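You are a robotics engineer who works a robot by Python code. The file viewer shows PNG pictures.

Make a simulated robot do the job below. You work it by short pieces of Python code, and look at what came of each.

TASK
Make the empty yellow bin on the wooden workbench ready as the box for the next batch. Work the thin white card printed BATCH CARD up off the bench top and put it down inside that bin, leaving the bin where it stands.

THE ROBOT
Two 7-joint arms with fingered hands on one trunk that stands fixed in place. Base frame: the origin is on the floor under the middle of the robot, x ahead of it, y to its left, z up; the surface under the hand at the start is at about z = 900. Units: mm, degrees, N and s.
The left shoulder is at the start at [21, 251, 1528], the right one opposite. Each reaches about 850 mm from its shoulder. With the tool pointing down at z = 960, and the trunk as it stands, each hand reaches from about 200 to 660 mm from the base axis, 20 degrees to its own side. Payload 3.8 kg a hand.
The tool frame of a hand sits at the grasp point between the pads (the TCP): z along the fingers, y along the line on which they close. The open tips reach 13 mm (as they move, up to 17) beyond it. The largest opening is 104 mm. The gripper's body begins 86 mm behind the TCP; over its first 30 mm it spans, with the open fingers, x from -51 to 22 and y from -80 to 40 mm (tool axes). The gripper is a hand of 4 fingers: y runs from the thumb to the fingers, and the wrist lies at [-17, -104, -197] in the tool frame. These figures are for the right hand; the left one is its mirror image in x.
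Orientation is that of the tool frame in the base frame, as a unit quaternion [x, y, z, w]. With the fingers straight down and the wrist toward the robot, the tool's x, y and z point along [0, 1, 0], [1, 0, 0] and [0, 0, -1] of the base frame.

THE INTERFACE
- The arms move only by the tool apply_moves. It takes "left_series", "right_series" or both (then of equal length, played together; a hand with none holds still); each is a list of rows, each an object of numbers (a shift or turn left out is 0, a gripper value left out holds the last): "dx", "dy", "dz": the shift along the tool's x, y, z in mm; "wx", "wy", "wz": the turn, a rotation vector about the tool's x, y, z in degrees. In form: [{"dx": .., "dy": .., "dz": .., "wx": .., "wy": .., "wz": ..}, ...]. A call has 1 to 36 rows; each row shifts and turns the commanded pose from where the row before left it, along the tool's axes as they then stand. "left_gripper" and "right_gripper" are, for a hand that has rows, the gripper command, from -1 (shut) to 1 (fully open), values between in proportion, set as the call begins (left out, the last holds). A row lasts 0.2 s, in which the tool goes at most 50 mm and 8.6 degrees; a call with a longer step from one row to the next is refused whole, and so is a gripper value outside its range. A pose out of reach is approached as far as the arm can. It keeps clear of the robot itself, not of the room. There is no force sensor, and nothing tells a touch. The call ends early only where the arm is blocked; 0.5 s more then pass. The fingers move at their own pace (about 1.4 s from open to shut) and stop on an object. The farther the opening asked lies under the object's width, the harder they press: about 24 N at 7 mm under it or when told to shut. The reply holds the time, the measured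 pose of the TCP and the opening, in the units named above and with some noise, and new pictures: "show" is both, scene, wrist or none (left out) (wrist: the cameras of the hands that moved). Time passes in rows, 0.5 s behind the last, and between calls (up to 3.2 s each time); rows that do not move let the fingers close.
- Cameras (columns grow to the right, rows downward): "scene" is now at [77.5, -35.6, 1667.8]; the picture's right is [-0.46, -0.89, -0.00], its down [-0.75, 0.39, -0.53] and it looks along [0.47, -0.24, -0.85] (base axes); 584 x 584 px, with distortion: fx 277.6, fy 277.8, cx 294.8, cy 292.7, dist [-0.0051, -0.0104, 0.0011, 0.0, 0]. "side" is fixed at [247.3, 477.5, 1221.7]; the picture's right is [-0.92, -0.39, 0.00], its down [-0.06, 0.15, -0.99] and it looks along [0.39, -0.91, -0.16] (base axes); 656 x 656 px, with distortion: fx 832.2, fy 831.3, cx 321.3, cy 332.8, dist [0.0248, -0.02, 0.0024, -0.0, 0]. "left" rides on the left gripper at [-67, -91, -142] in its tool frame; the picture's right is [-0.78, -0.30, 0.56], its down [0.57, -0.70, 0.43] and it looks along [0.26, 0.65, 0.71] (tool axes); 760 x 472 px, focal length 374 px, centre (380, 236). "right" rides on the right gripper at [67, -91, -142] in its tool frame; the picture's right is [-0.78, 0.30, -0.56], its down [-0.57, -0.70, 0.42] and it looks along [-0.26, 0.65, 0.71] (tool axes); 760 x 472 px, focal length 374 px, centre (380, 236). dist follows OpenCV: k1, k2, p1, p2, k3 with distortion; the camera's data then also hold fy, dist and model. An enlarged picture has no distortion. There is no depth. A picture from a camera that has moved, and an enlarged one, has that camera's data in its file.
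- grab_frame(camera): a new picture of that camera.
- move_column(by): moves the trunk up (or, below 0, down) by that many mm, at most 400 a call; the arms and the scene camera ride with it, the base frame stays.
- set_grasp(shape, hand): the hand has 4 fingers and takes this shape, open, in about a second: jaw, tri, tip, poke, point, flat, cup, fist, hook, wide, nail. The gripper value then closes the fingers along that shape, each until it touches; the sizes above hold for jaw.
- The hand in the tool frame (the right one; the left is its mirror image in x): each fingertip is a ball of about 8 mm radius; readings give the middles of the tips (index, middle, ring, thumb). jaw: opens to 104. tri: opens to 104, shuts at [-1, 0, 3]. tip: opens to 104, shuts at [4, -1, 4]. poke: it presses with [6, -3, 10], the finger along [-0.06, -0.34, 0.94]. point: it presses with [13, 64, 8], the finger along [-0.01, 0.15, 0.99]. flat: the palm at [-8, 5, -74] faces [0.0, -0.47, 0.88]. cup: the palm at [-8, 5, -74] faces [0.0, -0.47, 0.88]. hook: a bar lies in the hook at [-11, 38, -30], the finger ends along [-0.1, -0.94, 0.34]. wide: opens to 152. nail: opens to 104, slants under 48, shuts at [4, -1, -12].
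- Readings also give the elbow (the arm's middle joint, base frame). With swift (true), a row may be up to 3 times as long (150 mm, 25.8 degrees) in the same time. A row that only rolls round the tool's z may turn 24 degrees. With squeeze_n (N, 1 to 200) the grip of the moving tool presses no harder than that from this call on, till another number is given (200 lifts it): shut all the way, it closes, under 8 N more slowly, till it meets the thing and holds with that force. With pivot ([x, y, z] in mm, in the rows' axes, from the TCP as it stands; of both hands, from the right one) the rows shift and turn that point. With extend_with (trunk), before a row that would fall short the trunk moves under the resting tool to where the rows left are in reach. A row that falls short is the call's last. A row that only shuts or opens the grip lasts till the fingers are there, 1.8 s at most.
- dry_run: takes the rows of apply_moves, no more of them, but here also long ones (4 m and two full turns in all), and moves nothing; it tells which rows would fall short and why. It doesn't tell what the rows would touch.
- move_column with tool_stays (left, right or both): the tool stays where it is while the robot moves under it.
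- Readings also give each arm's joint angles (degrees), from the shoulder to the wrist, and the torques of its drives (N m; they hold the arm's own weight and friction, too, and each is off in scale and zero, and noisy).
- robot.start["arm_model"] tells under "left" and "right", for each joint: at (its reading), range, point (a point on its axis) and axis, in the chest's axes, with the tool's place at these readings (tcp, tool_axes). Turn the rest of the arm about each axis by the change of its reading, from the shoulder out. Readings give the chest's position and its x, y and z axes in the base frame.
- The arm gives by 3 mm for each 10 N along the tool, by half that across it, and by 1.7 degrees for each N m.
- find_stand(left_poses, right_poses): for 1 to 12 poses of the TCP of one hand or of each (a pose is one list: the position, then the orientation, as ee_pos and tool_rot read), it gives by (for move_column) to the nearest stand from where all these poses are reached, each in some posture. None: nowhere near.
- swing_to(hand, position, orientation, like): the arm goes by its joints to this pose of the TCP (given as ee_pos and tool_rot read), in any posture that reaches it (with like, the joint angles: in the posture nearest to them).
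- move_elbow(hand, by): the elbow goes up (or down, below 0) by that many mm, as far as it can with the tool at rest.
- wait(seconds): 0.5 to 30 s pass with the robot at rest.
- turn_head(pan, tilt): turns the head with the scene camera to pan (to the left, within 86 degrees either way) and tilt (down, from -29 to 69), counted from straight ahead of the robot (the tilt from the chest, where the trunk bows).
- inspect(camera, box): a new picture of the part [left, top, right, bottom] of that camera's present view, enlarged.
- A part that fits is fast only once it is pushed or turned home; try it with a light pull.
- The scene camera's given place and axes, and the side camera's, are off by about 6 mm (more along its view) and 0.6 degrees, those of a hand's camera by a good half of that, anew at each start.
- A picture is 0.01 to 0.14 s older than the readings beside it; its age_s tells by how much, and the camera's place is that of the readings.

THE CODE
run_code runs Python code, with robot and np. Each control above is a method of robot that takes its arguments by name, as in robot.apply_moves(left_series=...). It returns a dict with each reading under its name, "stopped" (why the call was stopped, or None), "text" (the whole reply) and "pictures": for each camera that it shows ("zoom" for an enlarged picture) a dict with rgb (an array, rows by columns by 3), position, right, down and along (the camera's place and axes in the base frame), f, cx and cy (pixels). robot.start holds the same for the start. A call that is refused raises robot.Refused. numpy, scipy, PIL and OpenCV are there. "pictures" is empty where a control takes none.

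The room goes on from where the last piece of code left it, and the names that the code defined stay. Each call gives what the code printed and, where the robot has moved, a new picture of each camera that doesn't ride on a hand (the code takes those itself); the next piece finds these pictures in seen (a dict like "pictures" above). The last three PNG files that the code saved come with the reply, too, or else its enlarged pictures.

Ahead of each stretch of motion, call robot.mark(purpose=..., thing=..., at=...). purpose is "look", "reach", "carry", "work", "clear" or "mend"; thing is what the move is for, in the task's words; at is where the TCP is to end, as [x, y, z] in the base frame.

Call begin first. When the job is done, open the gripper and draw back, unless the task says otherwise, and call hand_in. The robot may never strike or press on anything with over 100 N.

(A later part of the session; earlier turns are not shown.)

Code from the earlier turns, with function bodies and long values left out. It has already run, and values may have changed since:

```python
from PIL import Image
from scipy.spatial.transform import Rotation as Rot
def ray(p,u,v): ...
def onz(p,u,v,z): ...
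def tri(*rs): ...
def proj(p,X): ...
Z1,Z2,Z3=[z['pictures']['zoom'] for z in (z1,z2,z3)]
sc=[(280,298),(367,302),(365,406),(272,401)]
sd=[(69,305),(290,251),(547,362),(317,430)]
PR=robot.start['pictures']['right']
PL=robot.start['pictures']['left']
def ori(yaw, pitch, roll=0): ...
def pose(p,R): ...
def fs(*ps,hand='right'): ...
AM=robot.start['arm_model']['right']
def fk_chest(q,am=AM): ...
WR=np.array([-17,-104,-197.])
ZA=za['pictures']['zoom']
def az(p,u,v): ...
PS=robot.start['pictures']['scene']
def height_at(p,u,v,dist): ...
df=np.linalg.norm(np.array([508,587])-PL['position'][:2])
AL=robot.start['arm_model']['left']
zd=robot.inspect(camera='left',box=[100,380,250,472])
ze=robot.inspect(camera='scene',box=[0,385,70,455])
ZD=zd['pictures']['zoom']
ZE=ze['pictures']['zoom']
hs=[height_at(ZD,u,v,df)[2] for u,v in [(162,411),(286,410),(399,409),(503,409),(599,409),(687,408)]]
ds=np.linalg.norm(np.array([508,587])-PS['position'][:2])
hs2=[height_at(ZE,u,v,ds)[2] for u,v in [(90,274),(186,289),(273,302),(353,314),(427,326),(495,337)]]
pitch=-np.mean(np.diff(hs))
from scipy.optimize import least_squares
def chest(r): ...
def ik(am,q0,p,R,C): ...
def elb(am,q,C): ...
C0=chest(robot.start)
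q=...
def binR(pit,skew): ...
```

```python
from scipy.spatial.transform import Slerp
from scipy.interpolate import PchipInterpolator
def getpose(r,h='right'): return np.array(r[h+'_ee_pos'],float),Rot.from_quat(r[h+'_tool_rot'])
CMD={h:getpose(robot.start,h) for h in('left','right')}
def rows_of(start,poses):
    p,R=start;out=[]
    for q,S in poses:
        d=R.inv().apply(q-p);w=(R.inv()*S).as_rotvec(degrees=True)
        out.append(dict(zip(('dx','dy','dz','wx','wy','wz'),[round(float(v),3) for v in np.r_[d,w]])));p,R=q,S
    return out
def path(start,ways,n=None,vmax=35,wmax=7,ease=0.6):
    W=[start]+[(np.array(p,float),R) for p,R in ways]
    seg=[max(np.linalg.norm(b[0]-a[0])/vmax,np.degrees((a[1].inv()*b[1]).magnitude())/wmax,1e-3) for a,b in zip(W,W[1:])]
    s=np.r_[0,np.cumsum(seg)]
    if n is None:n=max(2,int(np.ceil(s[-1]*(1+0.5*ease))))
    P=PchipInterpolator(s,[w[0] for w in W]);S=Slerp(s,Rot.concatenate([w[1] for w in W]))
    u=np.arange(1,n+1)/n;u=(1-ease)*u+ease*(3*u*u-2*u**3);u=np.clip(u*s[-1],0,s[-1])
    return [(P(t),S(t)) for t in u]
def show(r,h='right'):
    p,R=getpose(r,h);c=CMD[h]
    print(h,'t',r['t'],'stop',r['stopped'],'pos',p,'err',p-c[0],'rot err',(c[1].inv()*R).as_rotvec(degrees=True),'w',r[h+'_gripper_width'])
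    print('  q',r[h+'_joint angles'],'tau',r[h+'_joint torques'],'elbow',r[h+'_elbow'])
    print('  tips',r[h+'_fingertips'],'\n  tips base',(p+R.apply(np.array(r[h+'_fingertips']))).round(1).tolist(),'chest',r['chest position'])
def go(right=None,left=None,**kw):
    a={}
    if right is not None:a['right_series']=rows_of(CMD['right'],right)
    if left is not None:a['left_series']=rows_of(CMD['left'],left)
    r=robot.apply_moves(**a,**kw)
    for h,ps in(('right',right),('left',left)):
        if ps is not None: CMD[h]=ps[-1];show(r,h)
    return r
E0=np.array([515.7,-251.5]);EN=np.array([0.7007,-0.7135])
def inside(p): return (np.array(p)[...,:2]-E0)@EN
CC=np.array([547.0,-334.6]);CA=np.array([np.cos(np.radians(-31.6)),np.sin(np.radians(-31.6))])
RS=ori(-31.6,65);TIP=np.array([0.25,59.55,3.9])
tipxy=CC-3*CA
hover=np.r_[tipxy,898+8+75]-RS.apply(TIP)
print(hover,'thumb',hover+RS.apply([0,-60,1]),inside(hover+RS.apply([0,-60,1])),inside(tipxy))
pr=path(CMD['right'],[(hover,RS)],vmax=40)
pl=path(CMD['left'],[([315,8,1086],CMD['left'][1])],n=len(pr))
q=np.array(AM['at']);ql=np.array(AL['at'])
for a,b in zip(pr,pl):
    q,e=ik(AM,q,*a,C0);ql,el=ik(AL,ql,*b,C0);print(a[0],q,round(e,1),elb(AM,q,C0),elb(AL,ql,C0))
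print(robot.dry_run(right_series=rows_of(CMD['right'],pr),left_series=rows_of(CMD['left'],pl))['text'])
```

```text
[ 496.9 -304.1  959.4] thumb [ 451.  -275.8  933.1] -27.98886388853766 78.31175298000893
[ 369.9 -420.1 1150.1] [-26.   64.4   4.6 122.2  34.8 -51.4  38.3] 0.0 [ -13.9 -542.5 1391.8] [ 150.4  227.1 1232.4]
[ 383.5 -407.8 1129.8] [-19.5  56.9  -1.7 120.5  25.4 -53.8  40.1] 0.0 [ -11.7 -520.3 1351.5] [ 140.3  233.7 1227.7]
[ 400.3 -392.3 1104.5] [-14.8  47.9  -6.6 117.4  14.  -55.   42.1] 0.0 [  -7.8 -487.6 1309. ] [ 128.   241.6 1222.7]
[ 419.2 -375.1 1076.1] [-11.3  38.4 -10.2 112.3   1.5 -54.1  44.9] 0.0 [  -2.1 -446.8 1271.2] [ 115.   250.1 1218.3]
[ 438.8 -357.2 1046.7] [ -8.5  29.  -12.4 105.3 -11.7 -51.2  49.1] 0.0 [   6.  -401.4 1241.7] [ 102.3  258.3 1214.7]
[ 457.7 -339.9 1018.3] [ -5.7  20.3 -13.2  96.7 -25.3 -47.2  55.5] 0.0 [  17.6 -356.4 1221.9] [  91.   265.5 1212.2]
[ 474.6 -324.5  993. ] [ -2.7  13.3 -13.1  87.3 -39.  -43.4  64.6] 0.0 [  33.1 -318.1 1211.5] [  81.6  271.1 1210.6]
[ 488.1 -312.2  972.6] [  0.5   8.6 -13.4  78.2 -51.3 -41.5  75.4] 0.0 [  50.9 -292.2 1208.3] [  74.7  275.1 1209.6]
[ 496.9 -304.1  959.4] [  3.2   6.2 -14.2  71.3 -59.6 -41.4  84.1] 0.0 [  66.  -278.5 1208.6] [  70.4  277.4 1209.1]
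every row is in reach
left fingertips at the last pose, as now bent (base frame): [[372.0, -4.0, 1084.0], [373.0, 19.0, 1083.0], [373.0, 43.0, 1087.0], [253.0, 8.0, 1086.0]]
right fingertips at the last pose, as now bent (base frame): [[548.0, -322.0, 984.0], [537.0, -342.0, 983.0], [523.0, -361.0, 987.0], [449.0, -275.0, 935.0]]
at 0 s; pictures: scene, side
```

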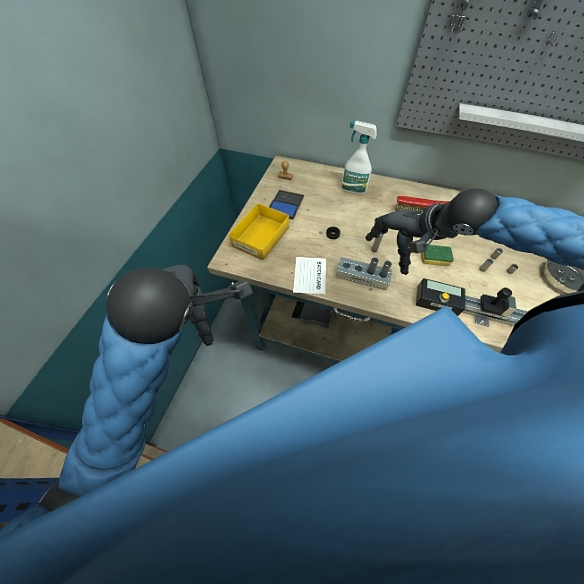

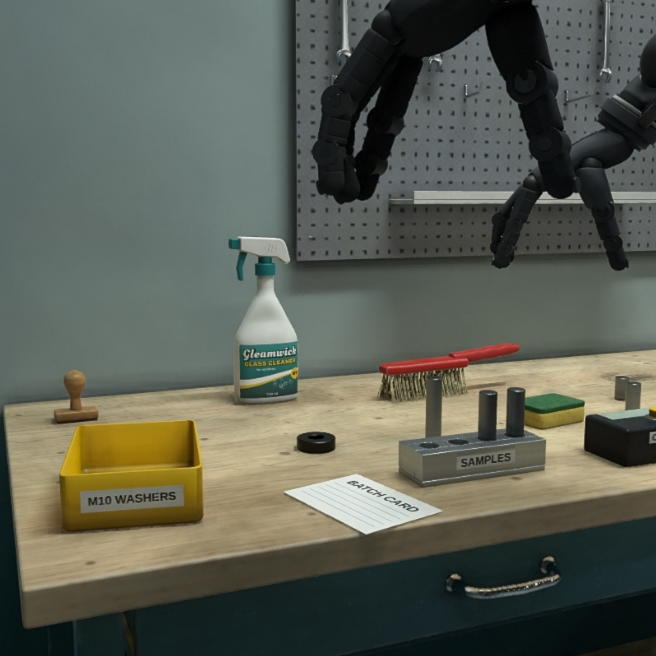

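```python
pr=path(CMD['right'],[(hover,RS)],n=11)
pl=path(CMD['left'],[([305,0,1086],CMD['left'][1])],n=11)
robot.mark(purpose='reach',thing='white card printed BATCH CARD',at=hover.round().tolist())
r1=go(right=pr,left=pl,show='wrist')
Image.fromarray(r1['pictures']['right']['rgb']).save('r1.png')
print(r1['chest axes'],r1['trunk travel left (down, up)'])
```

```text
right t 3.5 stop None pos [ 495.6 -304.4  960.6] err [-1.3 -0.3  1.2] rot err [-0.1  0.  -0.2] w 103.5
  q [3.2, 10.0, -19.6, 73.3, -56.3, -45.1, 86.3] tau [5.29, 0.86, 1.19, 5.96, -0.71, 0.1, 0.05] elbow [64.4, -295.1, 1209.1]
  tips [[11.5, 58.8, 3.1], [-11.0, 60.3, 4.7], [-35.6, 60.0, -0.1], [0.1, -59.7, 0.8]] 
  tips base [[548.2, -323.0, 982.8], [538.2, -343.2, 982.0], [523.4, -363.0, 986.2], [449.8, -276.4, 934.5]] chest [2.5, -2.3, 1526.9]
left t 3.5 stop None pos [ 303.9   -0.8 1087.8] err [-1.1 -0.8  1.8] rot err [0. 0. 0.] w 103.8
  q [5.1, 8.6, -60.2, 115.7, -23.3, -91.7, 56.9] tau [4.8, -4.11, 0.88, 6.86, -0.64, 0.5, 0.05] elbow [66.2, 271.8, 1206.7]
  tips [[-12.2, 59.2, 3.3], [11.1, 60.4, 4.1], [35.2, 60.6, -0.7], [0.1, -60.1, 0.4]] 
  tips base [[363.1, -13.0, 1084.4], [364.3, 10.3, 1083.7], [364.5, 34.4, 1088.6], [243.8, -0.7, 1087.5]] chest [2.5, -2.3, 1526.9]
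[[1.0, 0.0, -0.0029], [0.0, 1.0, 0.0005], [0.0029, -0.0005, 1.0]] [-678.0, 79.0]
at 3 s; pictures: scene, side, r1.png
```

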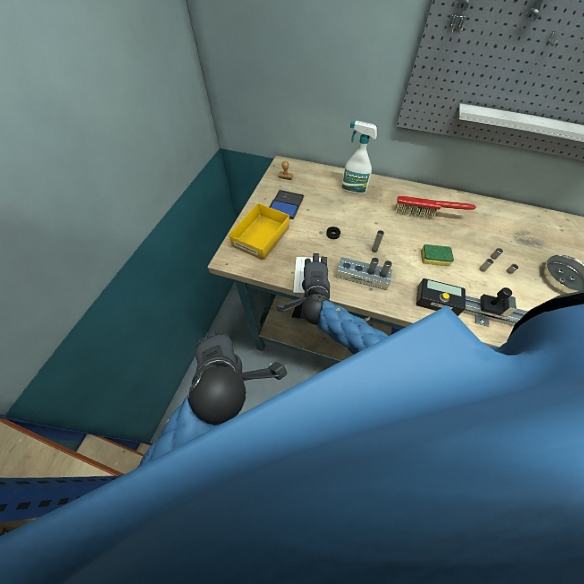

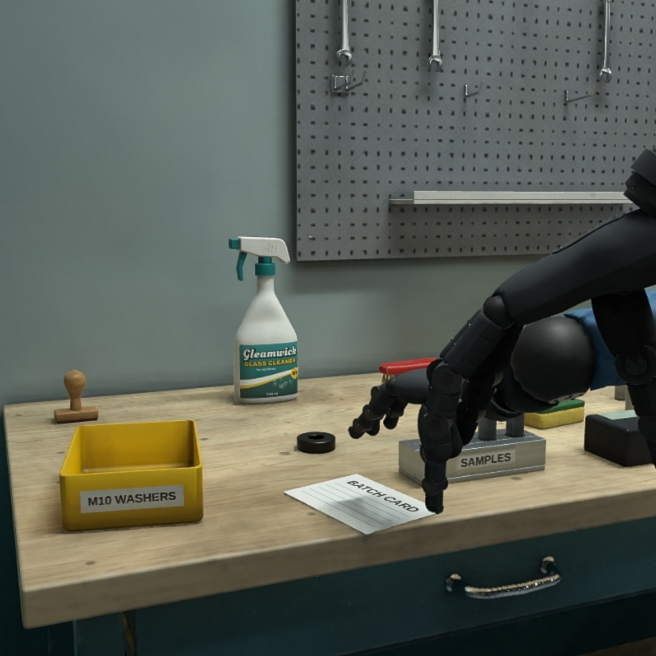

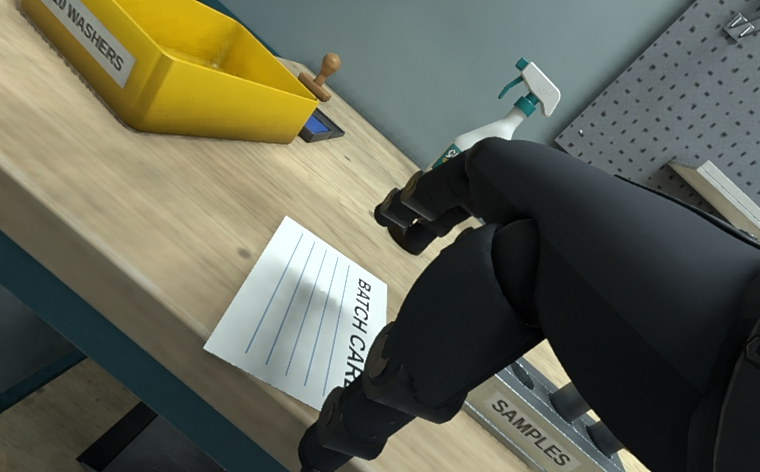

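```python
robot.mark(purpose='reach',thing='white card printed BATCH CARD',at=hover.round().tolist())
r2=robot.move_column(by=-400,tool_stays='right')
print(r2['text'])
w2=robot.grab_frame(camera='right');Image.fromarray(w2['pictures']['right']['rgb']).save('r2.png')
```

```text
t: 10.0
left_ee_pos: [291.8, -0.4, 652.0]
left_tool_rot: [0.706, 0.705, -0.046, -0.047]
left_gripper_width: 103.8
left_shape: jaw
left_fingertips: [[-12.2, 59.2, 3.3], [11.1, 60.4, 4.1], [35.2, 60.6, -0.7], [0.1, -60.1, 0.4]]
left_joint angles: [5.5, 8.9, -60.9, 116.5, -24.1, -92.1, 57.4]
left_joint torques: [2.97, -5.03, -0.33, 6.41, -0.45, 0.56, 0.15]
left_elbow: [70.8, 273.5, 799.9]
right_ee_pos: [494.4, -305.2, 962.0]
right_tool_rot: [0.852, 0.477, 0.106, 0.189]
right_gripper_width: 103.5
right_shape: jaw
right_fingertips: [[11.5, 58.8, 3.1], [-11.0, 60.3, 4.7], [-35.6, 60.0, -0.1], [0.1, -59.7, 0.8]]
right_joint angles: [29.1, 14.4, -13.1, 142.0, -24.4, -109.8, 28.0]
right_joint torques: [6.23, 1.18, 1.26, 3.34, -0.58, 1.07, 0.15]
right_elbow: [213.2, -323.2, 843.0]
trunk travel left (down, up): [-278.0, 479.0]
chest position: [58.5, 0.4, 1127.8]
chest axes: [[0.9887, 0.0001, -0.1501], [0.0, 1.0, 0.0005], [0.1501, -0.0005, 0.9887]]
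head pan, tilt: [-27.2, 57.8]
the left hand was carried 11.0 mm aside
at 10 s; pictures: scene, side, r2.png
```

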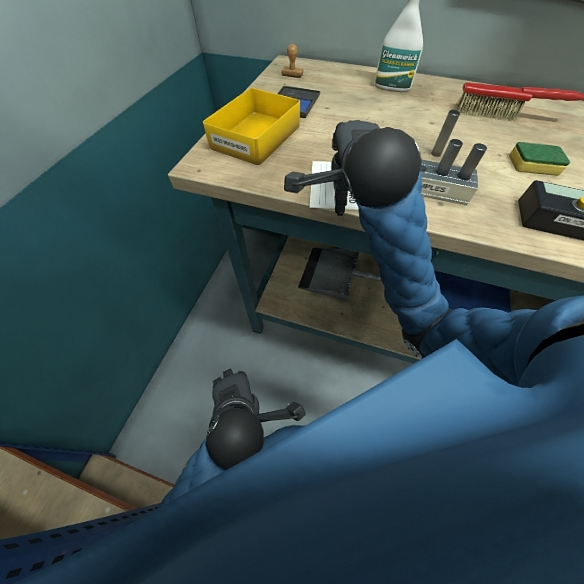

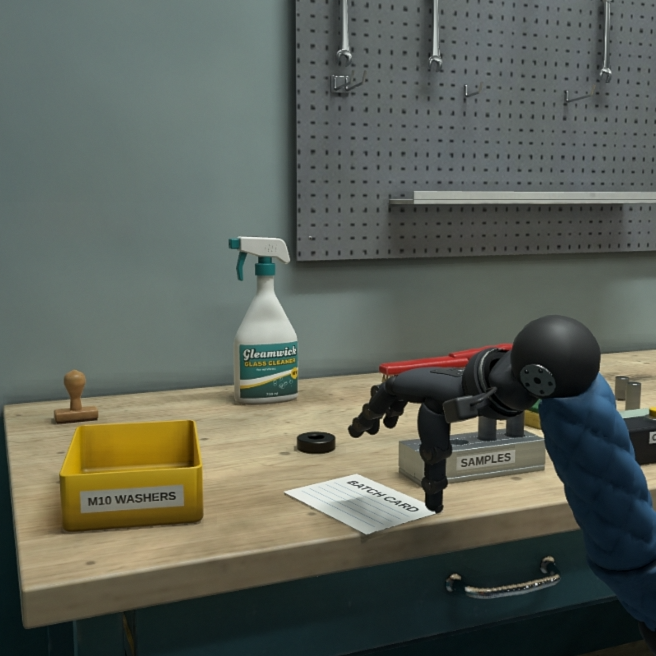

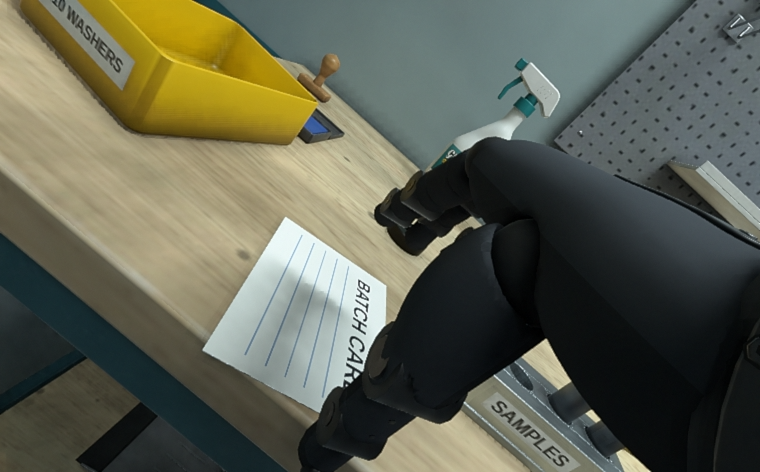

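```python
from scipy.ndimage import map_coordinates,gaussian_filter
CMD['left']=getpose(r2,'left')
W2=w2['pictures']['right'];S2=seen['scene'];SD=seen['side']
zs=robot.inspect(camera='scene',box=[160,60,400,240])['pictures']['zoom']
zt=robot.inspect(camera='side',box=[330,360,490,540])['pictures']['zoom']
zr=robot.inspect(camera='right',box=[180,180,440,440])['pictures']['zoom']
print(zr['rgb'].shape,{k:v for k,v in zr.items() if k!='rgb'})
```

```text
(472, 760, 3) {'position': array([ 409.1, -172.9, 1051.5]), 'right': array([-0.4, -0.7,  0.6]), 'down': array([-0.7, -0.3, -0.7]), 'along': array([ 0.6, -0.7, -0.4]), 'f': 679.2, 'cx': 507.1, 'cy': 101.7, 'age_s': 0.028}
at 10 s; pictures: 166_zoom.png, 167_zoom.png, 168_zoom.png
```

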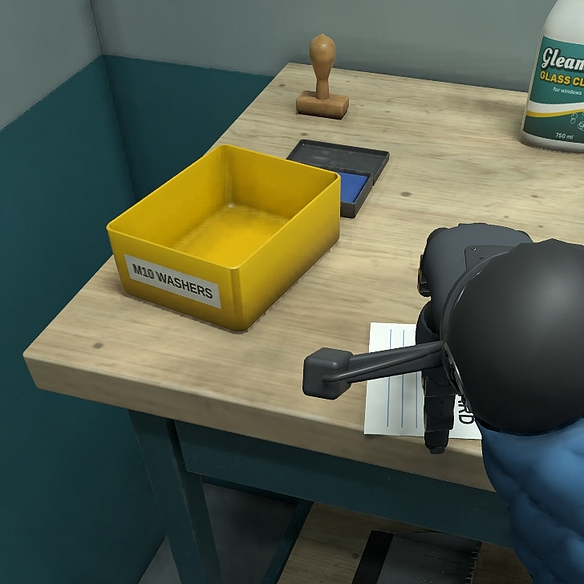

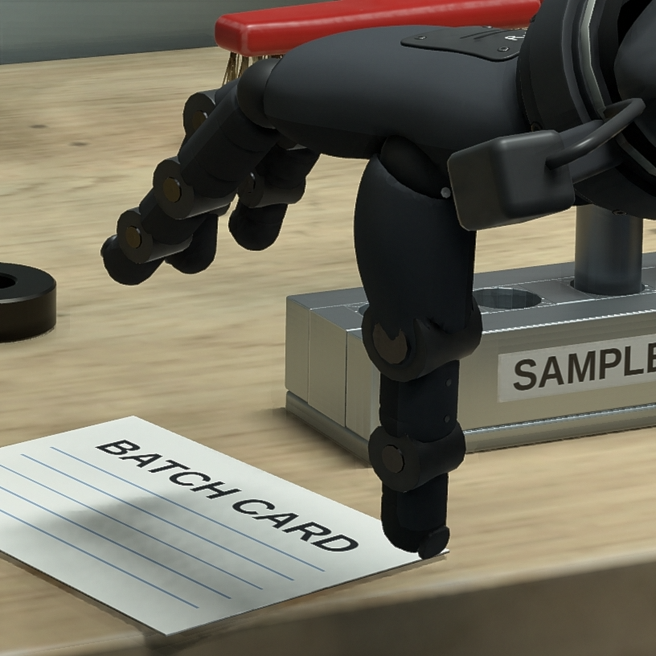

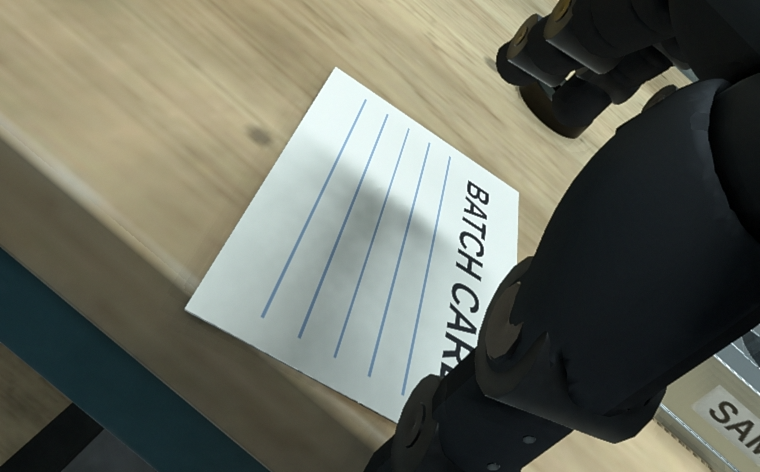

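```python
def adj(p,x):
    q=dict(p);B=np.c_[p['right'],p['down'],p['along']]
    U,_,Vt=np.linalg.svd(B);B=U@Vt
    q['position']=p['position']+B@x[:3];B2=B@Rot.from_rotvec(np.radians(x[3:])).as_matrix()
    q['right'],q['down'],q['along']=B2.T;return q
obs=[] # (cam,picture,point name,uv,sigma)
def add(cam,p,s,**pts):
    for k,uv in pts.items():obs.append((cam,p,k,np.array(uv,float),s))
add('scene',Z1,1.2,A=sc[0],B=sc[1],C=sc[2],D=sc[3],b1=(85,234),b2=(168,143),b3=(260,177),b4=(183,277),k1=(75,318),k2=(257,334))
add('scene',zs,1.2,A=(370,322),D=(364,433),b1=(107,225),b2=(219,144),b3=(342,176),b4=(236,269),k1=(98,346))
add('side',Z2,1.5,A=sd[0],B=sd[1],C=sd[2],D=sd[3],k2=(153,370))
add('side',Z3,3,b1=(152,240),b2=(195,116),b3=(490,102),b4=(508,219),k1=(229,461))
add('side',zt,2.5,ti=(128,259),tm=(190,248),tr=(254,225),tt=(411,524))
add('right',PR,1,A=(277,161),B=(314,226),C=(208,264),D=(164,184),k1=(162,22))
add('right',zr,1.2,A=(336,67),B=(519,192),D=(185,309),k2=(259,135))
add('right',zr,3,ti=(516,65))
add('right',W2,2,b3=(318,100),b4=(163,54))
add('left',PL,1.2,A=(654,80),D=(672,171),k1=(480,154))
p,R=getpose(r2);tb=p+R.apply(np.array(r2['right_fingertips']))
fixed=dict(zip(('ti','tm','tr','tt'),tb))
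names=['A','B','C','D','b1','b2','b3','b4','k1','k2']
X0=np.array([tri(*[ray(o[1],*o[3]) for o in obs if o[2]==n])[0] for n in names])
cams=['scene','side','right','left'];sig={'scene':(4,.4),'side':(4,.4),'right':(2.2,.25),'left':(2.2,.25)}
def res(x):
    cx=dict(zip(cams,x[:24].reshape(4,6)));X=dict(zip(names,x[24:].reshape(-1,3)));X.update(fixed)
    o=[(proj(adj(p,cx[c]),X[k])-uv)/s for c,p,k,uv,s in obs]
    pr_=[np.r_[cx[c][:3]/sig[c][0],cx[c][3:]/sig[c][1]] for c in cams]
    zc=[X[k][2] for k in 'ABCD'];zb_=[X[k][2] for k in('b1','b2','b3','b4')]
    return np.concatenate(o+pr_+[np.diff(zc)/.2,np.diff(zb_)/.5,[(X['k1'][2]-zc[0]+1)/1,(X['k2'][2]-zc[0]+1)/1]])
s=least_squares(res,np.r_[np.zeros(24),X0.ravel()],loss='soft_l1')
CX=dict(zip(cams,s.x[:24].reshape(4,6)));X=dict(zip(names,s.x[24:].reshape(-1,3)))
for c in cams:print(c,CX[c].round(2).tolist())
for n in names:print(n,X[n])
print([(o[0],o[2],e.round(1).tolist()) for o,e in zip(obs,s.fun[:2*len(obs)].reshape(-1,2)) if abs(e).max()>1.5])
print('sd z',np.sqrt(np.linalg.inv(s.jac.T@s.jac)[26,26]))
print([np.linalg.norm(X[a]-X[b]).round(1) for a,b in('AB','BC','CD','DA')])
for uv in [(22,327),(150,365),(420,440),(580,483)]: e=onz(adj(Z1,CX['scene']),*uv,X['A'][2]-2);print(e,inside(e))
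for uv in [(0,125),(200,287)]: e=onz(adj(zr,CX['right']),*uv,X['A'][2]-2);print(e,inside(e))
```

```text
scene [1.48, -0.68, 1.16, -0.04, 0.08, -0.03]
side [1.56, -2.65, 1.03, 0.19, 0.09, 0.1]
right [4.82, 1.05, 1.28, 0.15, -0.23, 0.32]
left [-0.03, 1.2, -0.44, -0.17, -0.01, 0.01]
A [ 635.2 -329.7  903.3]
B [ 580.7 -419.9  903.3]
C [ 455.  -342.3  903.3]
D [ 508.6 -252.8  903.3]
b1 [ 786.  -145.2  961.9]
b2 [ 887.2 -293.8  962. ]
b3 [ 774.6 -371.9  962. ]
b4 [ 671.4 -218.3  962.1]
k1 [717.7 -99.1 902. ]
k2 [ 581.4 -285.3  901.7]
[('scene', 'b4', [-2.9, 0.1]), ('scene', 'k1', [2.0, 0.7]), ('scene', 'k2', [9.2, 7.9]), ('side', 'tm', [-1.9, 0.8]), ('side', 'tt', [0.6, -1.6]), ('right', 'b3', [0.8, 1.7]), ('right', 'b4', [1.6, 1.7])]
sd z 0.8585322562994755
[np.float64(105.4), np.float64(147.7), np.float64(104.3), np.float64(148.1)]
[736.7 -36.3 901.3] 1.3519533387038905
[ 616.4 -150.6  901.3] -1.4052883502634983
[ 390.4 -373.9  901.3] -0.4374995083550798
[ 269.5 -495.8  901.3] 1.7950135889476357
[ 562.7 -210.5  901.3] 3.698221053941647
[ 516.9 -258.3  901.3] 5.677633595435397
at 10 s; pictures: none, as the robot has not moved
```

```python
C2=chest(r2)
CC=np.mean([X[k][:2] for k in 'ABCD'],0)+[0.8,0.6];print(CC,inside(CC))
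ZC=901.0
CMD['right']=(hover,RS)
RS2=ori(-44,60)
def tippose(xy,z,R): return (np.r_[xy,z]-R.apply(TIP),R)
t0xy=CC-1*EN
pA=tippose(t0xy,ZC+8+20,RS2);pB=tippose(t0xy,ZC+8-2.5,RS2)
t1xy=t0xy-55*EN
pC=tippose(t1xy,ZC+8-2.5,RS2)
for P in(pA,pB,pC):
    th=P[0]+P[1].apply([0,-60,1]);print(P[0],'thumb',th,inside(th))
near=CC-74*CA-55*EN;print('near edge centre',near,inside(near))
def simulate(poses,q=None,C=None,verbose=True):
    q=np.array(r2['right_joint angles']) if q is None else np.array(q);C=C or C2
    for P in poses:
        q,e=ik(AM,q,*P,C);el=elb(AM,q,C);w=P[0]+P[1].apply(WR)
        if verbose:print(P[0],q.round(0),round(e,1),'elbow',el.round(0),round(inside(el)),'wrist',w.round(0),round(inside(w)))
    return q
for skew in (0,10):
    RG=ori(-31.6+skew,5)
    g=np.r_[near+18*CA,ZC]-RG.apply([0,0,3])
    print('skew',skew)
    seq=[pA,pB,pC,(g,RG),(g+[0,0,120],RG),(np.array([750,-225,1030.]),binR(20,skew)),(np.array([772,-240,990.]),binR(40,skew)),(np.array([760,-225,960.]),binR(60,skew))]
    simulate(seq)
    print(robot.dry_run(right_series=rows_of(CMD['right'],seq))['text'])
```

```text
[ 545.7 -335.6] 81.01037040539514
[ 506.3 -297.9  902.6] thumb [ 469.3 -262.1  871.7] -24.932824499001594
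[ 506.3 -297.9  880.1] thumb [ 469.3 -262.1  849.2] -24.932824499001594
[ 467.8 -258.6  880.1] thumb [ 430.8 -222.9  849.2] -79.93627519900164
near edge centre [ 444.1 -257.6] -45.822586787717576
skew 0
[ 506.3 -297.9  902.6] [  22.   14.  -23.  131.  -43. -102.   45.] 0.0 elbow [ 176. -313.  825.] -194 wrist [ 359. -179. 1021.] -162
[ 506.3 -297.9  880.1] [ 19.  14. -24. 130. -44. -99.  49.] 0.0 elbow [ 161. -316.  821.] -203 wrist [ 359. -179.  999.] -162
[ 467.8 -258.6  880.1] [  16.   11.  -31.  134.  -53. -104.   48.] 0.0 elbow [ 144. -295.  813.] -230 wrist [ 320. -140.  999.] -217
[ 456.9 -265.4  901.3] [ 13.  37. -56. 117. -98. -93.  92.] 0.0 elbow [ 115. -423.  856.] -159 wrist [ 273. -172.  815.] -226
[ 456.9 -265.4 1021.3] [ 19.  39. -52. 137. -89. -88.  71.] 0.0 elbow [ 144. -434.  870.] -130 wrist [ 273. -172.  935.] -226
[ 750. -225. 1030.] [ 65.  -4. -40.  51. -76. -87.  80.] 0.0 elbow [ 357. -205.  970.] -145 wrist [ 612.  -52. 1000.] -75
[ 772. -240.  990.] [ 69.  -7. -29.  46. -63. -83.  76.] 0.0 elbow [ 366. -192.  994.] -147 wrist [ 636.  -69. 1037.] -46
[ 760. -225.  960.] [ 71. -10. -20.  48. -51. -87.  67.] 0.0 elbow [ 369. -183. 1005.] -152 wrist [ 640.  -79. 1079.] -36
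every row is in reach
right fingertips at the last pose, as now bent (base frame): [[797.0, -261.0, 989.0], [779.0, -275.0, 989.0], [758.0, -287.0, 992.0], [729.0, -182.0, 931.0]]
skew 10
[ 506.3 -297.9  902.6] [  22.   14.  -23.  131.  -43. -102.   45.] 0.0 elbow [ 176. -313.  825.] -194 wrist [ 359. -179. 1021.] -162
[ 506.3 -297.9  880.1] [ 19.  14. -24. 130. -44. -99.  49.] 0.0 elbow [ 161. -316.  821.] -203 wrist [ 359. -179.  999.] -162
[ 467.8 -258.6  880.1] [  16.   11.  -31.  134.  -53. -104.   48.] 0.0 elbow [ 144. -295.  813.] -230 wrist [ 320. -140.  999.] -217
[ 456.7 -265.9  901.3] [ 11.  44. -56. 119. -97. -87. 100.] 0.0 elbow [ 105. -454.  878.] -143 wrist [ 260. -206.  815.] -212
[ 456.7 -265.9 1021.3] [ 17.  48. -51. 140. -85. -83.  81.] 0.0 elbow [ 130. -473.  900.] -112 wrist [ 260. -206.  935.] -212
[ 750. -225. 1030.] [ 61.   3. -42.  65. -71. -81.  81.] 0.0 elbow [ 344. -242.  945.] -127 wrist [587. -76. 998.] -75
[ 772. -240.  990.] [ 63.  -1. -32.  61. -57. -80.  76.] 0.0 elbow [ 353. -227.  960.] -131 wrist [ 610.  -92. 1033.] -47
[ 760. -225.  960.] [ 64.  -5. -23.  63. -44. -85.  69.] 0.0 elbow [ 356. -211.  968.] -141 wrist [ 614. -100. 1073.] -39
every row is in reach
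right fingertips at the last pose, as now bent (base frame): [[797.0, -260.0, 991.0], [780.0, -275.0, 987.0], [760.0, -289.0, 987.0], [729.0, -181.0, 931.0]]
at 10 s; pictures: scene, side
```

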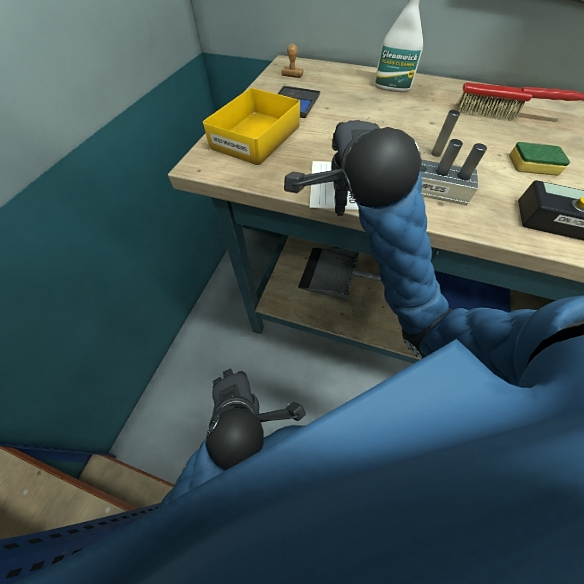

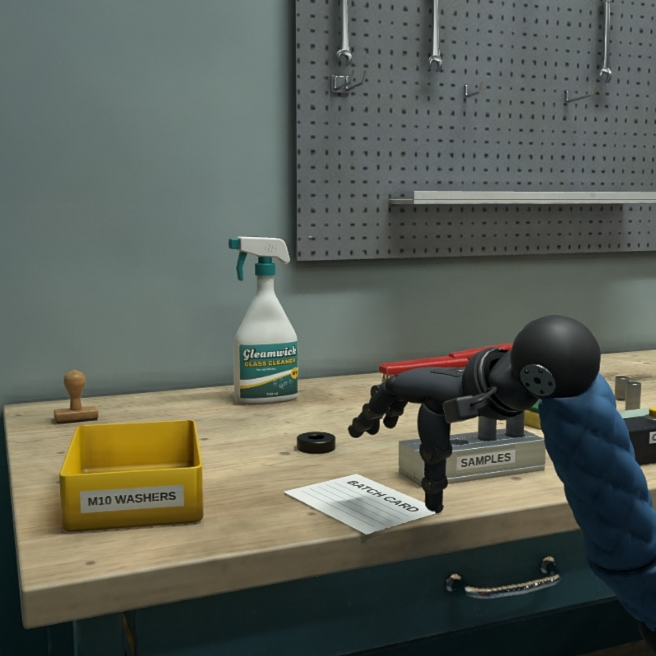

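```python
CMD['right']=getpose(r2)
pA=tippose(t0xy,ZC+8+14,RS2);pB=tippose(t0xy,ZC+8-2.0,RS2)
ps=path(CMD['right'],[pA],n=5,ease=0.5)+[tippose(t0xy,ZC+8+h,RS2) for h in (7,2,-0.5,-2)]
robot.mark(purpose='reach',thing='white card printed BATCH CARD',at=pB[0].round().tolist())
r3=go(right=ps,show='wrist')
Image.fromarray(r3['pictures']['right']['rgb']).save('r3.png')
z=robot.inspect(camera='side',box=[300,420,480,600])['pictures']['zoom'];Image.fromarray(z['rgb']).save('s3.png')
```

```text
right t 12.1 stop None pos [ 506.  -295.9  881.3] err [-0.3  2.   0.7] rot err [-0.2  0.2 -0.1] w 103.6
  q [17.9, 10.7, -21.9, 130.1, -46.4, -96.7, 45.6] tau [4.15, 0.4, 1.23, 4.1, -0.6, 0.4, 0.11] elbow [154.4, -302.1, 817.6]
  tips [[11.5, 58.8, 3.1], [-11.8, 60.7, 3.9], [-35.6, 60.0, -0.1], [0.1, -59.7, 0.8]] 
  tips base [[551.7, -323.9, 908.2], [537.0, -342.2, 908.4], [518.7, -357.5, 911.5], [469.2, -260.3, 850.6]] chest [58.1, 0.8, 1128.0]
at 12 s; pictures: scene, side, r3.png, s3.png
```

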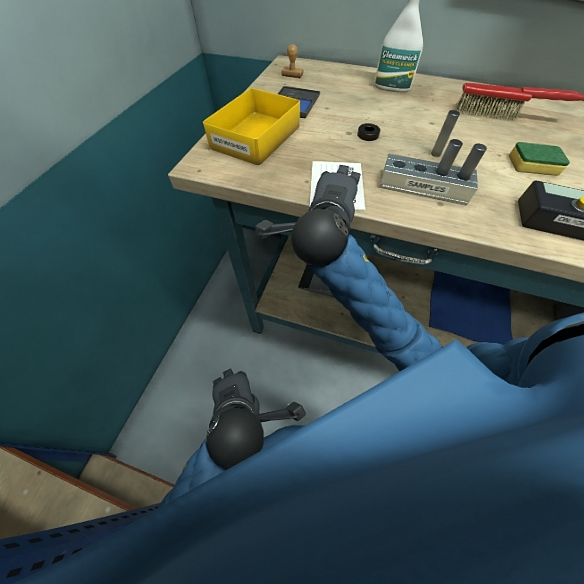

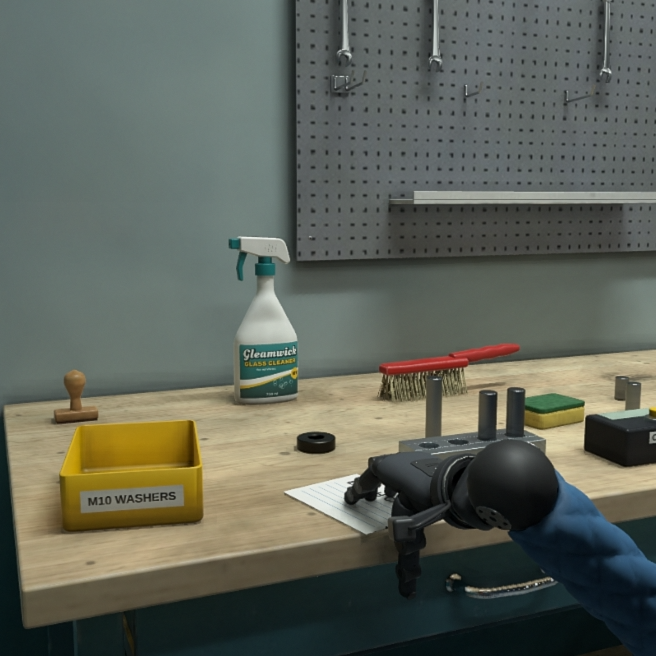

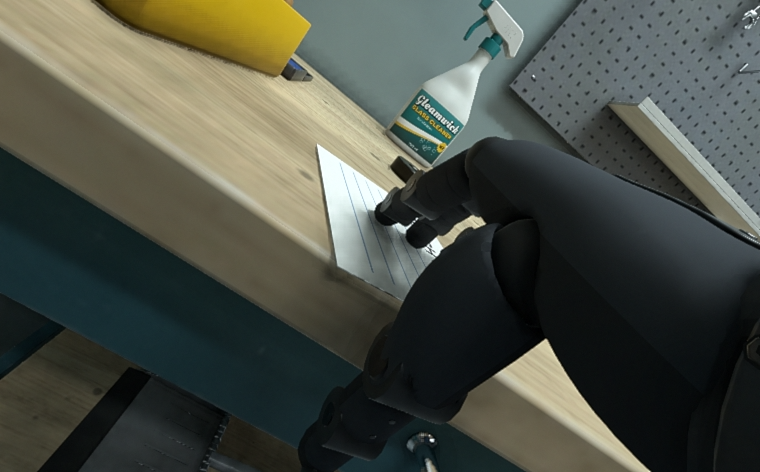

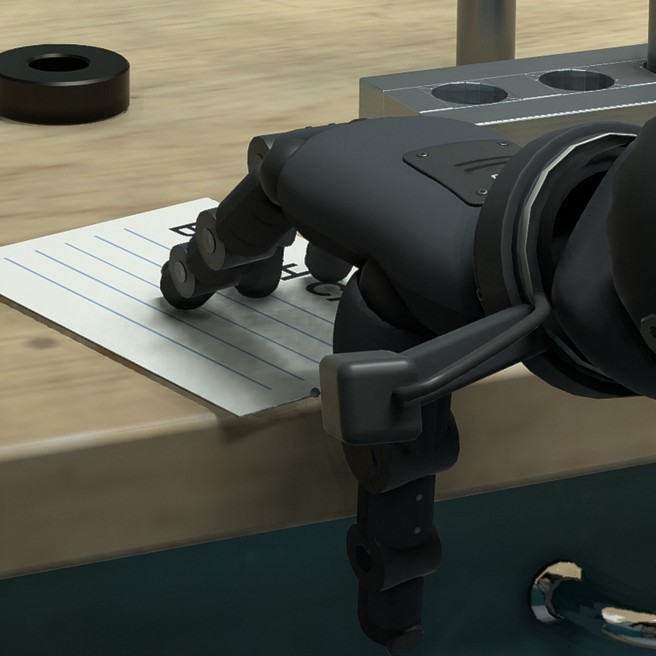

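```python
hz=ZC+8-4.0
u=np.arange(1,11)/10;u=0.3*u+0.7*(3*u*u-2*u**3)
ps=[tippose(t0xy,hz,RS2)]+[tippose(t0xy-55*EN*k,hz,RS2) for k in u]
robot.mark(purpose='work',thing='white card printed BATCH CARD',at=ps[-1][0].round().tolist())
r4=go(right=ps,show='wrist')
Image.fromarray(r4['pictures']['right']['rgb']).save('r4.png')
z4=robot.inspect(camera='side',box=[290,440,490,640])['pictures']['zoom'];Image.fromarray(z4['rgb']).save('s4.png')
c4=robot.inspect(camera='scene',box=[260,140,400,280])['pictures']['zoom'];Image.fromarray(c4['rgb']).save('c4.png')
```

```text
right t 14.8 stop None pos [ 468.6 -257.7  881.3] err [0.8 0.9 2.7] rot err [-0.8  0.4  0.1] w 100.1
  q [14.6, 7.9, -30.1, 134.5, -55.6, -100.9, 46.1] tau [1.67, -1.57, -0.22, 3.12, 0.76, -0.49, -0.02] elbow [134.5, -276.7, 806.3]
  tips [[12.4, 56.7, 3.5], [-10.8, 58.2, 3.7], [-35.6, 60.0, -0.1], [0.1, -59.7, 0.8]] 
  tips base [[513.5, -283.9, 907.4], [498.4, -301.6, 907.9], [480.9, -319.2, 911.9], [432.1, -222.2, 850.0]] chest [58.0, 0.8, 1127.8]
at 15 s; pictures: scene, side, r4.png, s4.png, c4.png
```

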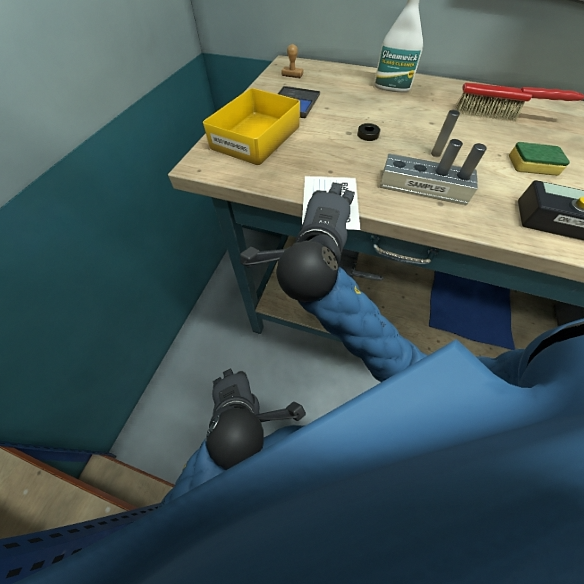

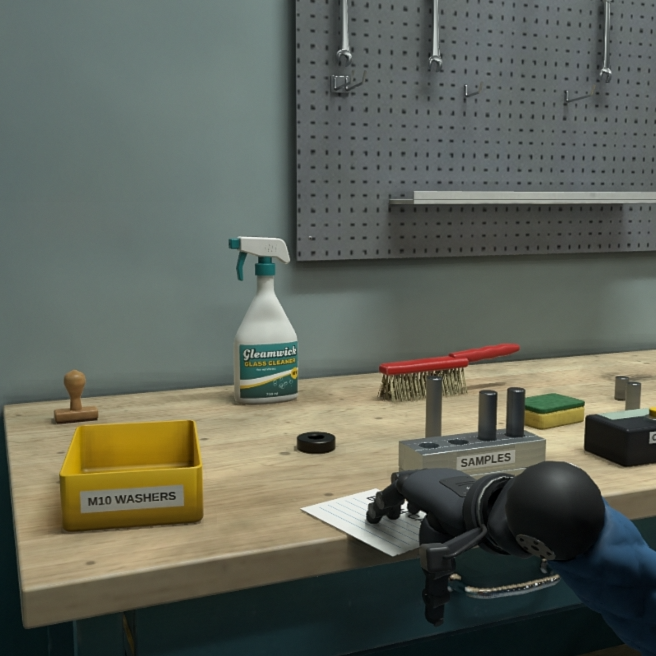

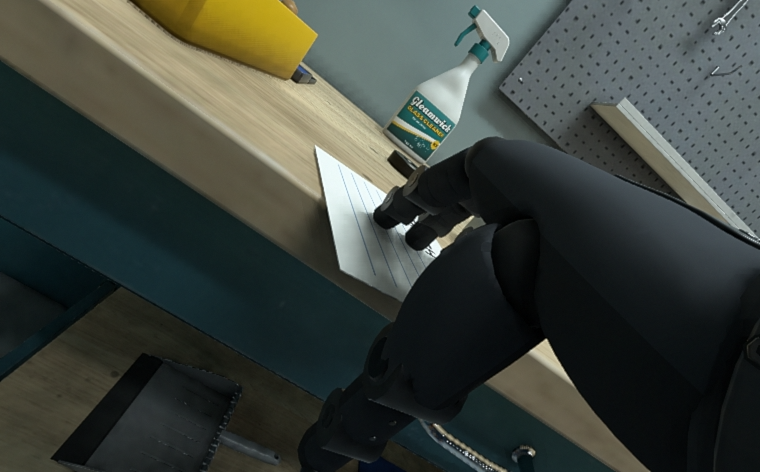

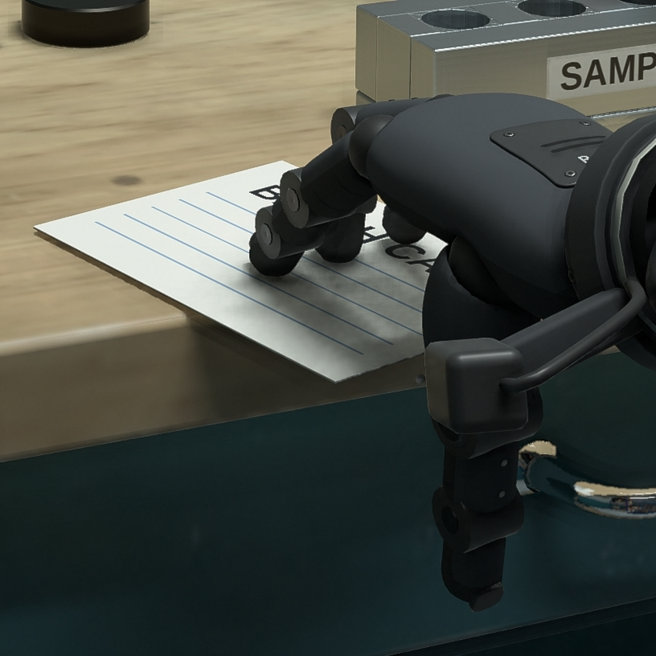

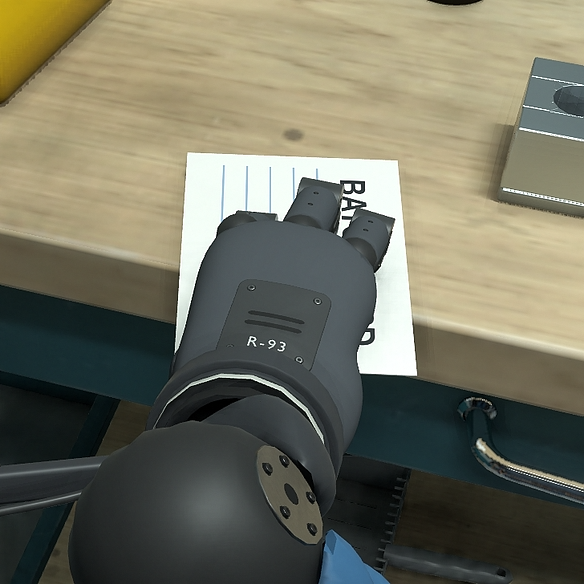

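```python
ZF=903.3 # card height in the fitted camera frame
a4=adj(z4,CX['side']);b4=adj(c4,CX['scene']);w4=adj(r4['pictures']['right'],CX['right'])
N={}
N['A']=tri(ray(a4,34,230),ray(b4,187,152),ray(w4,315,145))
N['B']=tri(ray(a4,281,160),ray(b4,398,160))
N['D']=tri(ray(a4,335,381),ray(w4,340,269))
N['C']=(onz(b4,417,375,ZF),)
for k in 'ABCD':print(k,N[k],N[k][0]-X[k],inside(N[k][0]))
print(onz(a4,335,381,ZF),onz(w4,340,269,ZF))
Nc={k:N[k][0][:2] for k in N}
cc=np.mean(list(Nc.values()),0);ax=(Nc['A']+Nc['B']-Nc['C']-Nc['D']);ax/=np.linalg.norm(ax)
print(cc,inside(cc),np.degrees(np.arctan2(ax[1],ax[0])),inside(cc-74*ax))
```

```text
A (array([ 596.4, -289.4,  902.8]), [0.6, 0.6, 0.7]) [-38.8  40.3  -0.4] 83.58845308776202
B (array([ 543.8, -381.5,  902.9]), [0.3, 0.3]) [-36.9  38.4  -0.4] 112.4250544142518
C (array([ 415.1, -305. ,  903.3]),) [-39.9  37.3   0. ] -32.30973276934636
D (array([ 469.4, -214.5,  902.5]), [1.1, 1.1]) [-39.2  38.3  -0.8] -58.84231027220886
[ 469.7 -215.1  903.3] [ 467.  -210.7  903.3]
[ 506.2 -297.6] 26.215366115114644 -30.62833612866686 -45.30194842312356
at 15 s; pictures: none, as the robot has not moved
```

```python
ZC=900.2
RG=ori(-30.6,2)
lft=np.array([-ax[1],ax[0]])
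gxy=cc+[0.5,0.5]-(74-18)*ax+2*lft
G=(np.r_[gxy,ZC]-RG.apply([0,0,3.5]),RG)
up=(CMD['right'][0]+[0,0,9],RS2)
ps=[(CMD['right'][0]+[0,0,4],RS2),up]+path(up,[G],wmax=7.2,ease=0.5)
q=simulate(ps,r4['right_joint angles'],chest(r4))
for P in ps:
    T=P[0]+P[1].apply(np.array(r1['right_fingertips']));print(T[1],T[3],round(inside(T[3])))
print(robot.dry_run(right_series=rows_of(CMD['right'],ps))['text'])
```

```text
[ 467.8 -258.6  882.6] [  15.    8.  -29.  134.  -54. -101.   45.] 0.0 elbow [ 136. -278.  810.] -247 wrist [ 320. -140. 1001.] -217
[ 467.8 -258.6  887.6] [  15.    8.  -29.  135.  -54. -102.   45.] 0.0 elbow [ 140. -277.  810.] -245 wrist [ 320. -140. 1006.] -217
[ 467.1 -259.   888.3] [ 14.   9. -31. 135. -57. -99.  47.] 0.0 elbow [ 131. -286.  810.] -245 wrist [ 313. -138.  996.] -223
[ 466.3 -259.5  889.3] [ 12.  12. -33. 135. -60. -96.  51.] 0.0 elbow [ 119. -298.  810.] -244 wrist [ 304. -136.  981.] -230
[ 465.2 -260.1  890.5] [ 10.  15. -35. 134. -64. -93.  55.] 0.0 elbow [ 107. -313.  811.] -242 wrist [ 294. -136.  963.] -238
[ 464.  -260.8  891.8] [  8.  18. -38. 133. -69. -89.  61.] 0.0 elbow [  96. -330.  814.] -238 wrist [ 285. -136.  941.] -244
[ 462.8 -261.5  893.2] [  7.  21. -40. 131. -75. -87.  67.] 0.0 elbow [  88. -347.  819.] -232 wrist [ 278. -139.  918.] -247
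[ 461.5 -262.2  894.7] [  6.  24. -42. 129. -81. -85.  74.] 0.0 elbow [  82. -363.  824.] -224 wrist [ 272. -143.  894.] -248
[ 460.2 -262.9  896.1] [  5.  27. -44. 126. -87. -84.  80.] 0.0 elbow [  80. -377.  830.] -216 wrist [ 270. -149.  870.] -245
[ 459.1 -263.6  897.4] [  5.  29. -45. 122. -93. -84.  85.] 0.0 elbow [  80. -388.  835.] -207 wrist [ 269. -157.  848.] -240
[ 458.  -264.2  898.6] [  6.  31. -46. 119. -98. -84.  90.] 0.0 elbow [  82. -397.  839.] -200 wrist [ 270. -165.  829.] -234
[ 457.1 -264.7  899.6] [   6.   32.  -47.  116. -102.  -85.   94.] 0.0 elbow [  85. -403.  842.] -194 wrist [ 273. -172.  814.] -227
[ 456.5 -265.1  900.3] [   7.   33.  -48.  114. -105.  -86.   96.] 0.0 elbow [  87. -406.  845.] -190 wrist [ 275. -178.  803.] -221
[ 499.4 -304.5  908.7] [ 430.9 -222.9  852.1] -80
[ 499.4 -304.5  913.7] [ 430.9 -222.9  857.1] -80
[ 498.  -303.5  917.4] [ 431.3 -224.9  854.9] -78
[ 495.9 -302.   922.4] [ 432.1 -227.6  852.1] -76
[ 493.  -300.   928.1] [ 433.4 -231.1  849.1] -72
[ 489.3 -297.5  934.1] [ 435.3 -235.3  846.1] -68
[ 484.9 -294.6  940.1] [ 437.8 -239.9  843.5] -63
[ 479.9 -291.4  945.5] [ 440.8 -244.8  841.5] -57
[ 474.6 -288.2  950.3] [ 444.  -249.7  840.2] -52
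[ 469.2 -285.   954.1] [ 447.4 -254.3  839.6] -46
[ 464.3 -282.1  957.1] [ 450.6 -258.4  839.6] -41
[ 460.  -279.8  959.1] [ 453.3 -261.9  840.1] -36
[ 456.7 -278.   960.4] [ 455.4 -264.3  840.6] -33
every row is in reach
right fingertips at the last pose, as now bent (base frame): [[467.0, -255.0, 956.0], [457.0, -276.0, 958.0], [441.0, -294.0, 959.0], [456.0, -263.0, 839.0]]
at 15 s; pictures: scene, side
```

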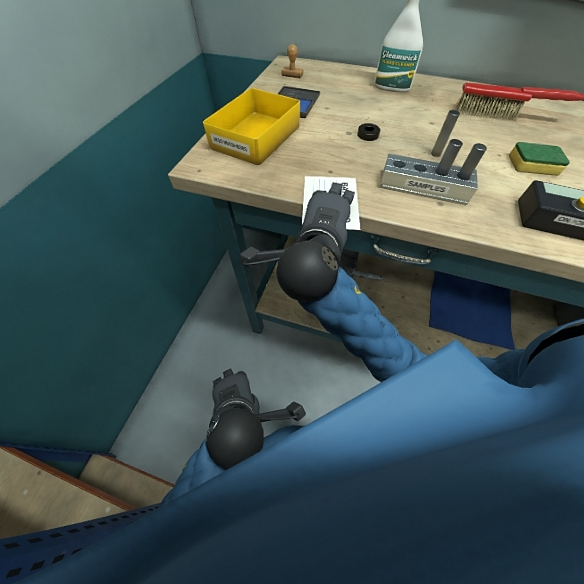

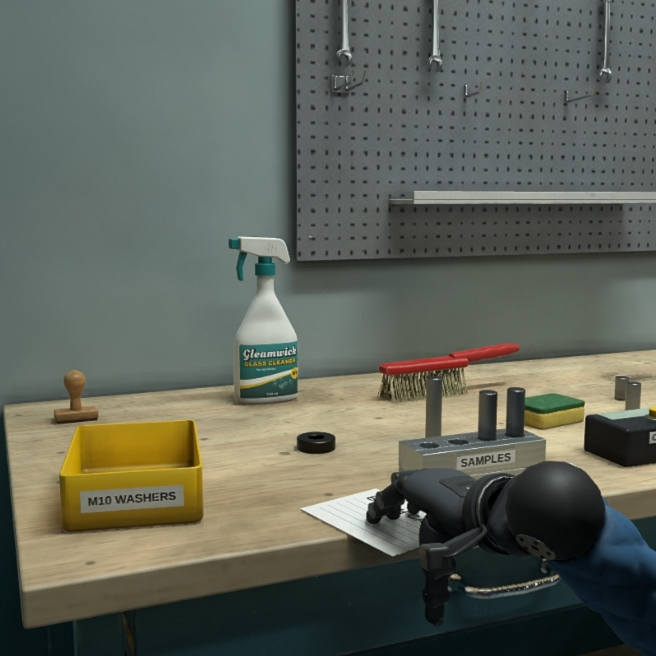

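```python
robot.mark(purpose='reach',thing='white card printed BATCH CARD',at=G[0].round().tolist())
r5=go(right=ps,show='wrist')
Image.fromarray(r5['pictures']['right']['rgb']).save('r5.png')
z5=robot.inspect(camera='side',box=[290,430,510,650])['pictures']['zoom'];Image.fromarray(z5['rgb']).save('s5.png')
c5=robot.inspect(camera='scene',box=[260,160,400,300])['pictures']['zoom'];Image.fromarray(c5['rgb']).save('c5.png')
```

```text
right t 17.9 stop None pos [ 456.9 -264.5  898.1] err [ 0.4  0.6 -2.2] rot err [ 0.1  0.3 -0. ] w 101.1
  q [6.3, 32.7, -47.7, 114.7, -105.8, -85.1, 95.8] tau [3.03, 1.49, 2.36, 5.66, -0.99, 0.03, 0.07] elbow [85.4, -406.3, 841.1]
  tips [[12.1, 57.9, 3.0], [-10.7, 60.1, 3.8], [-35.6, 60.0, -0.1], [0.1, -59.7, 0.8]] 
  tips base [[467.4, -256.6, 955.8], [456.7, -276.7, 958.0], [440.7, -296.2, 958.1], [455.8, -263.8, 838.4]] chest [58.2, 0.3, 1127.4]
at 18 s; pictures: scene, side, r5.png, s5.png, c5.png
```

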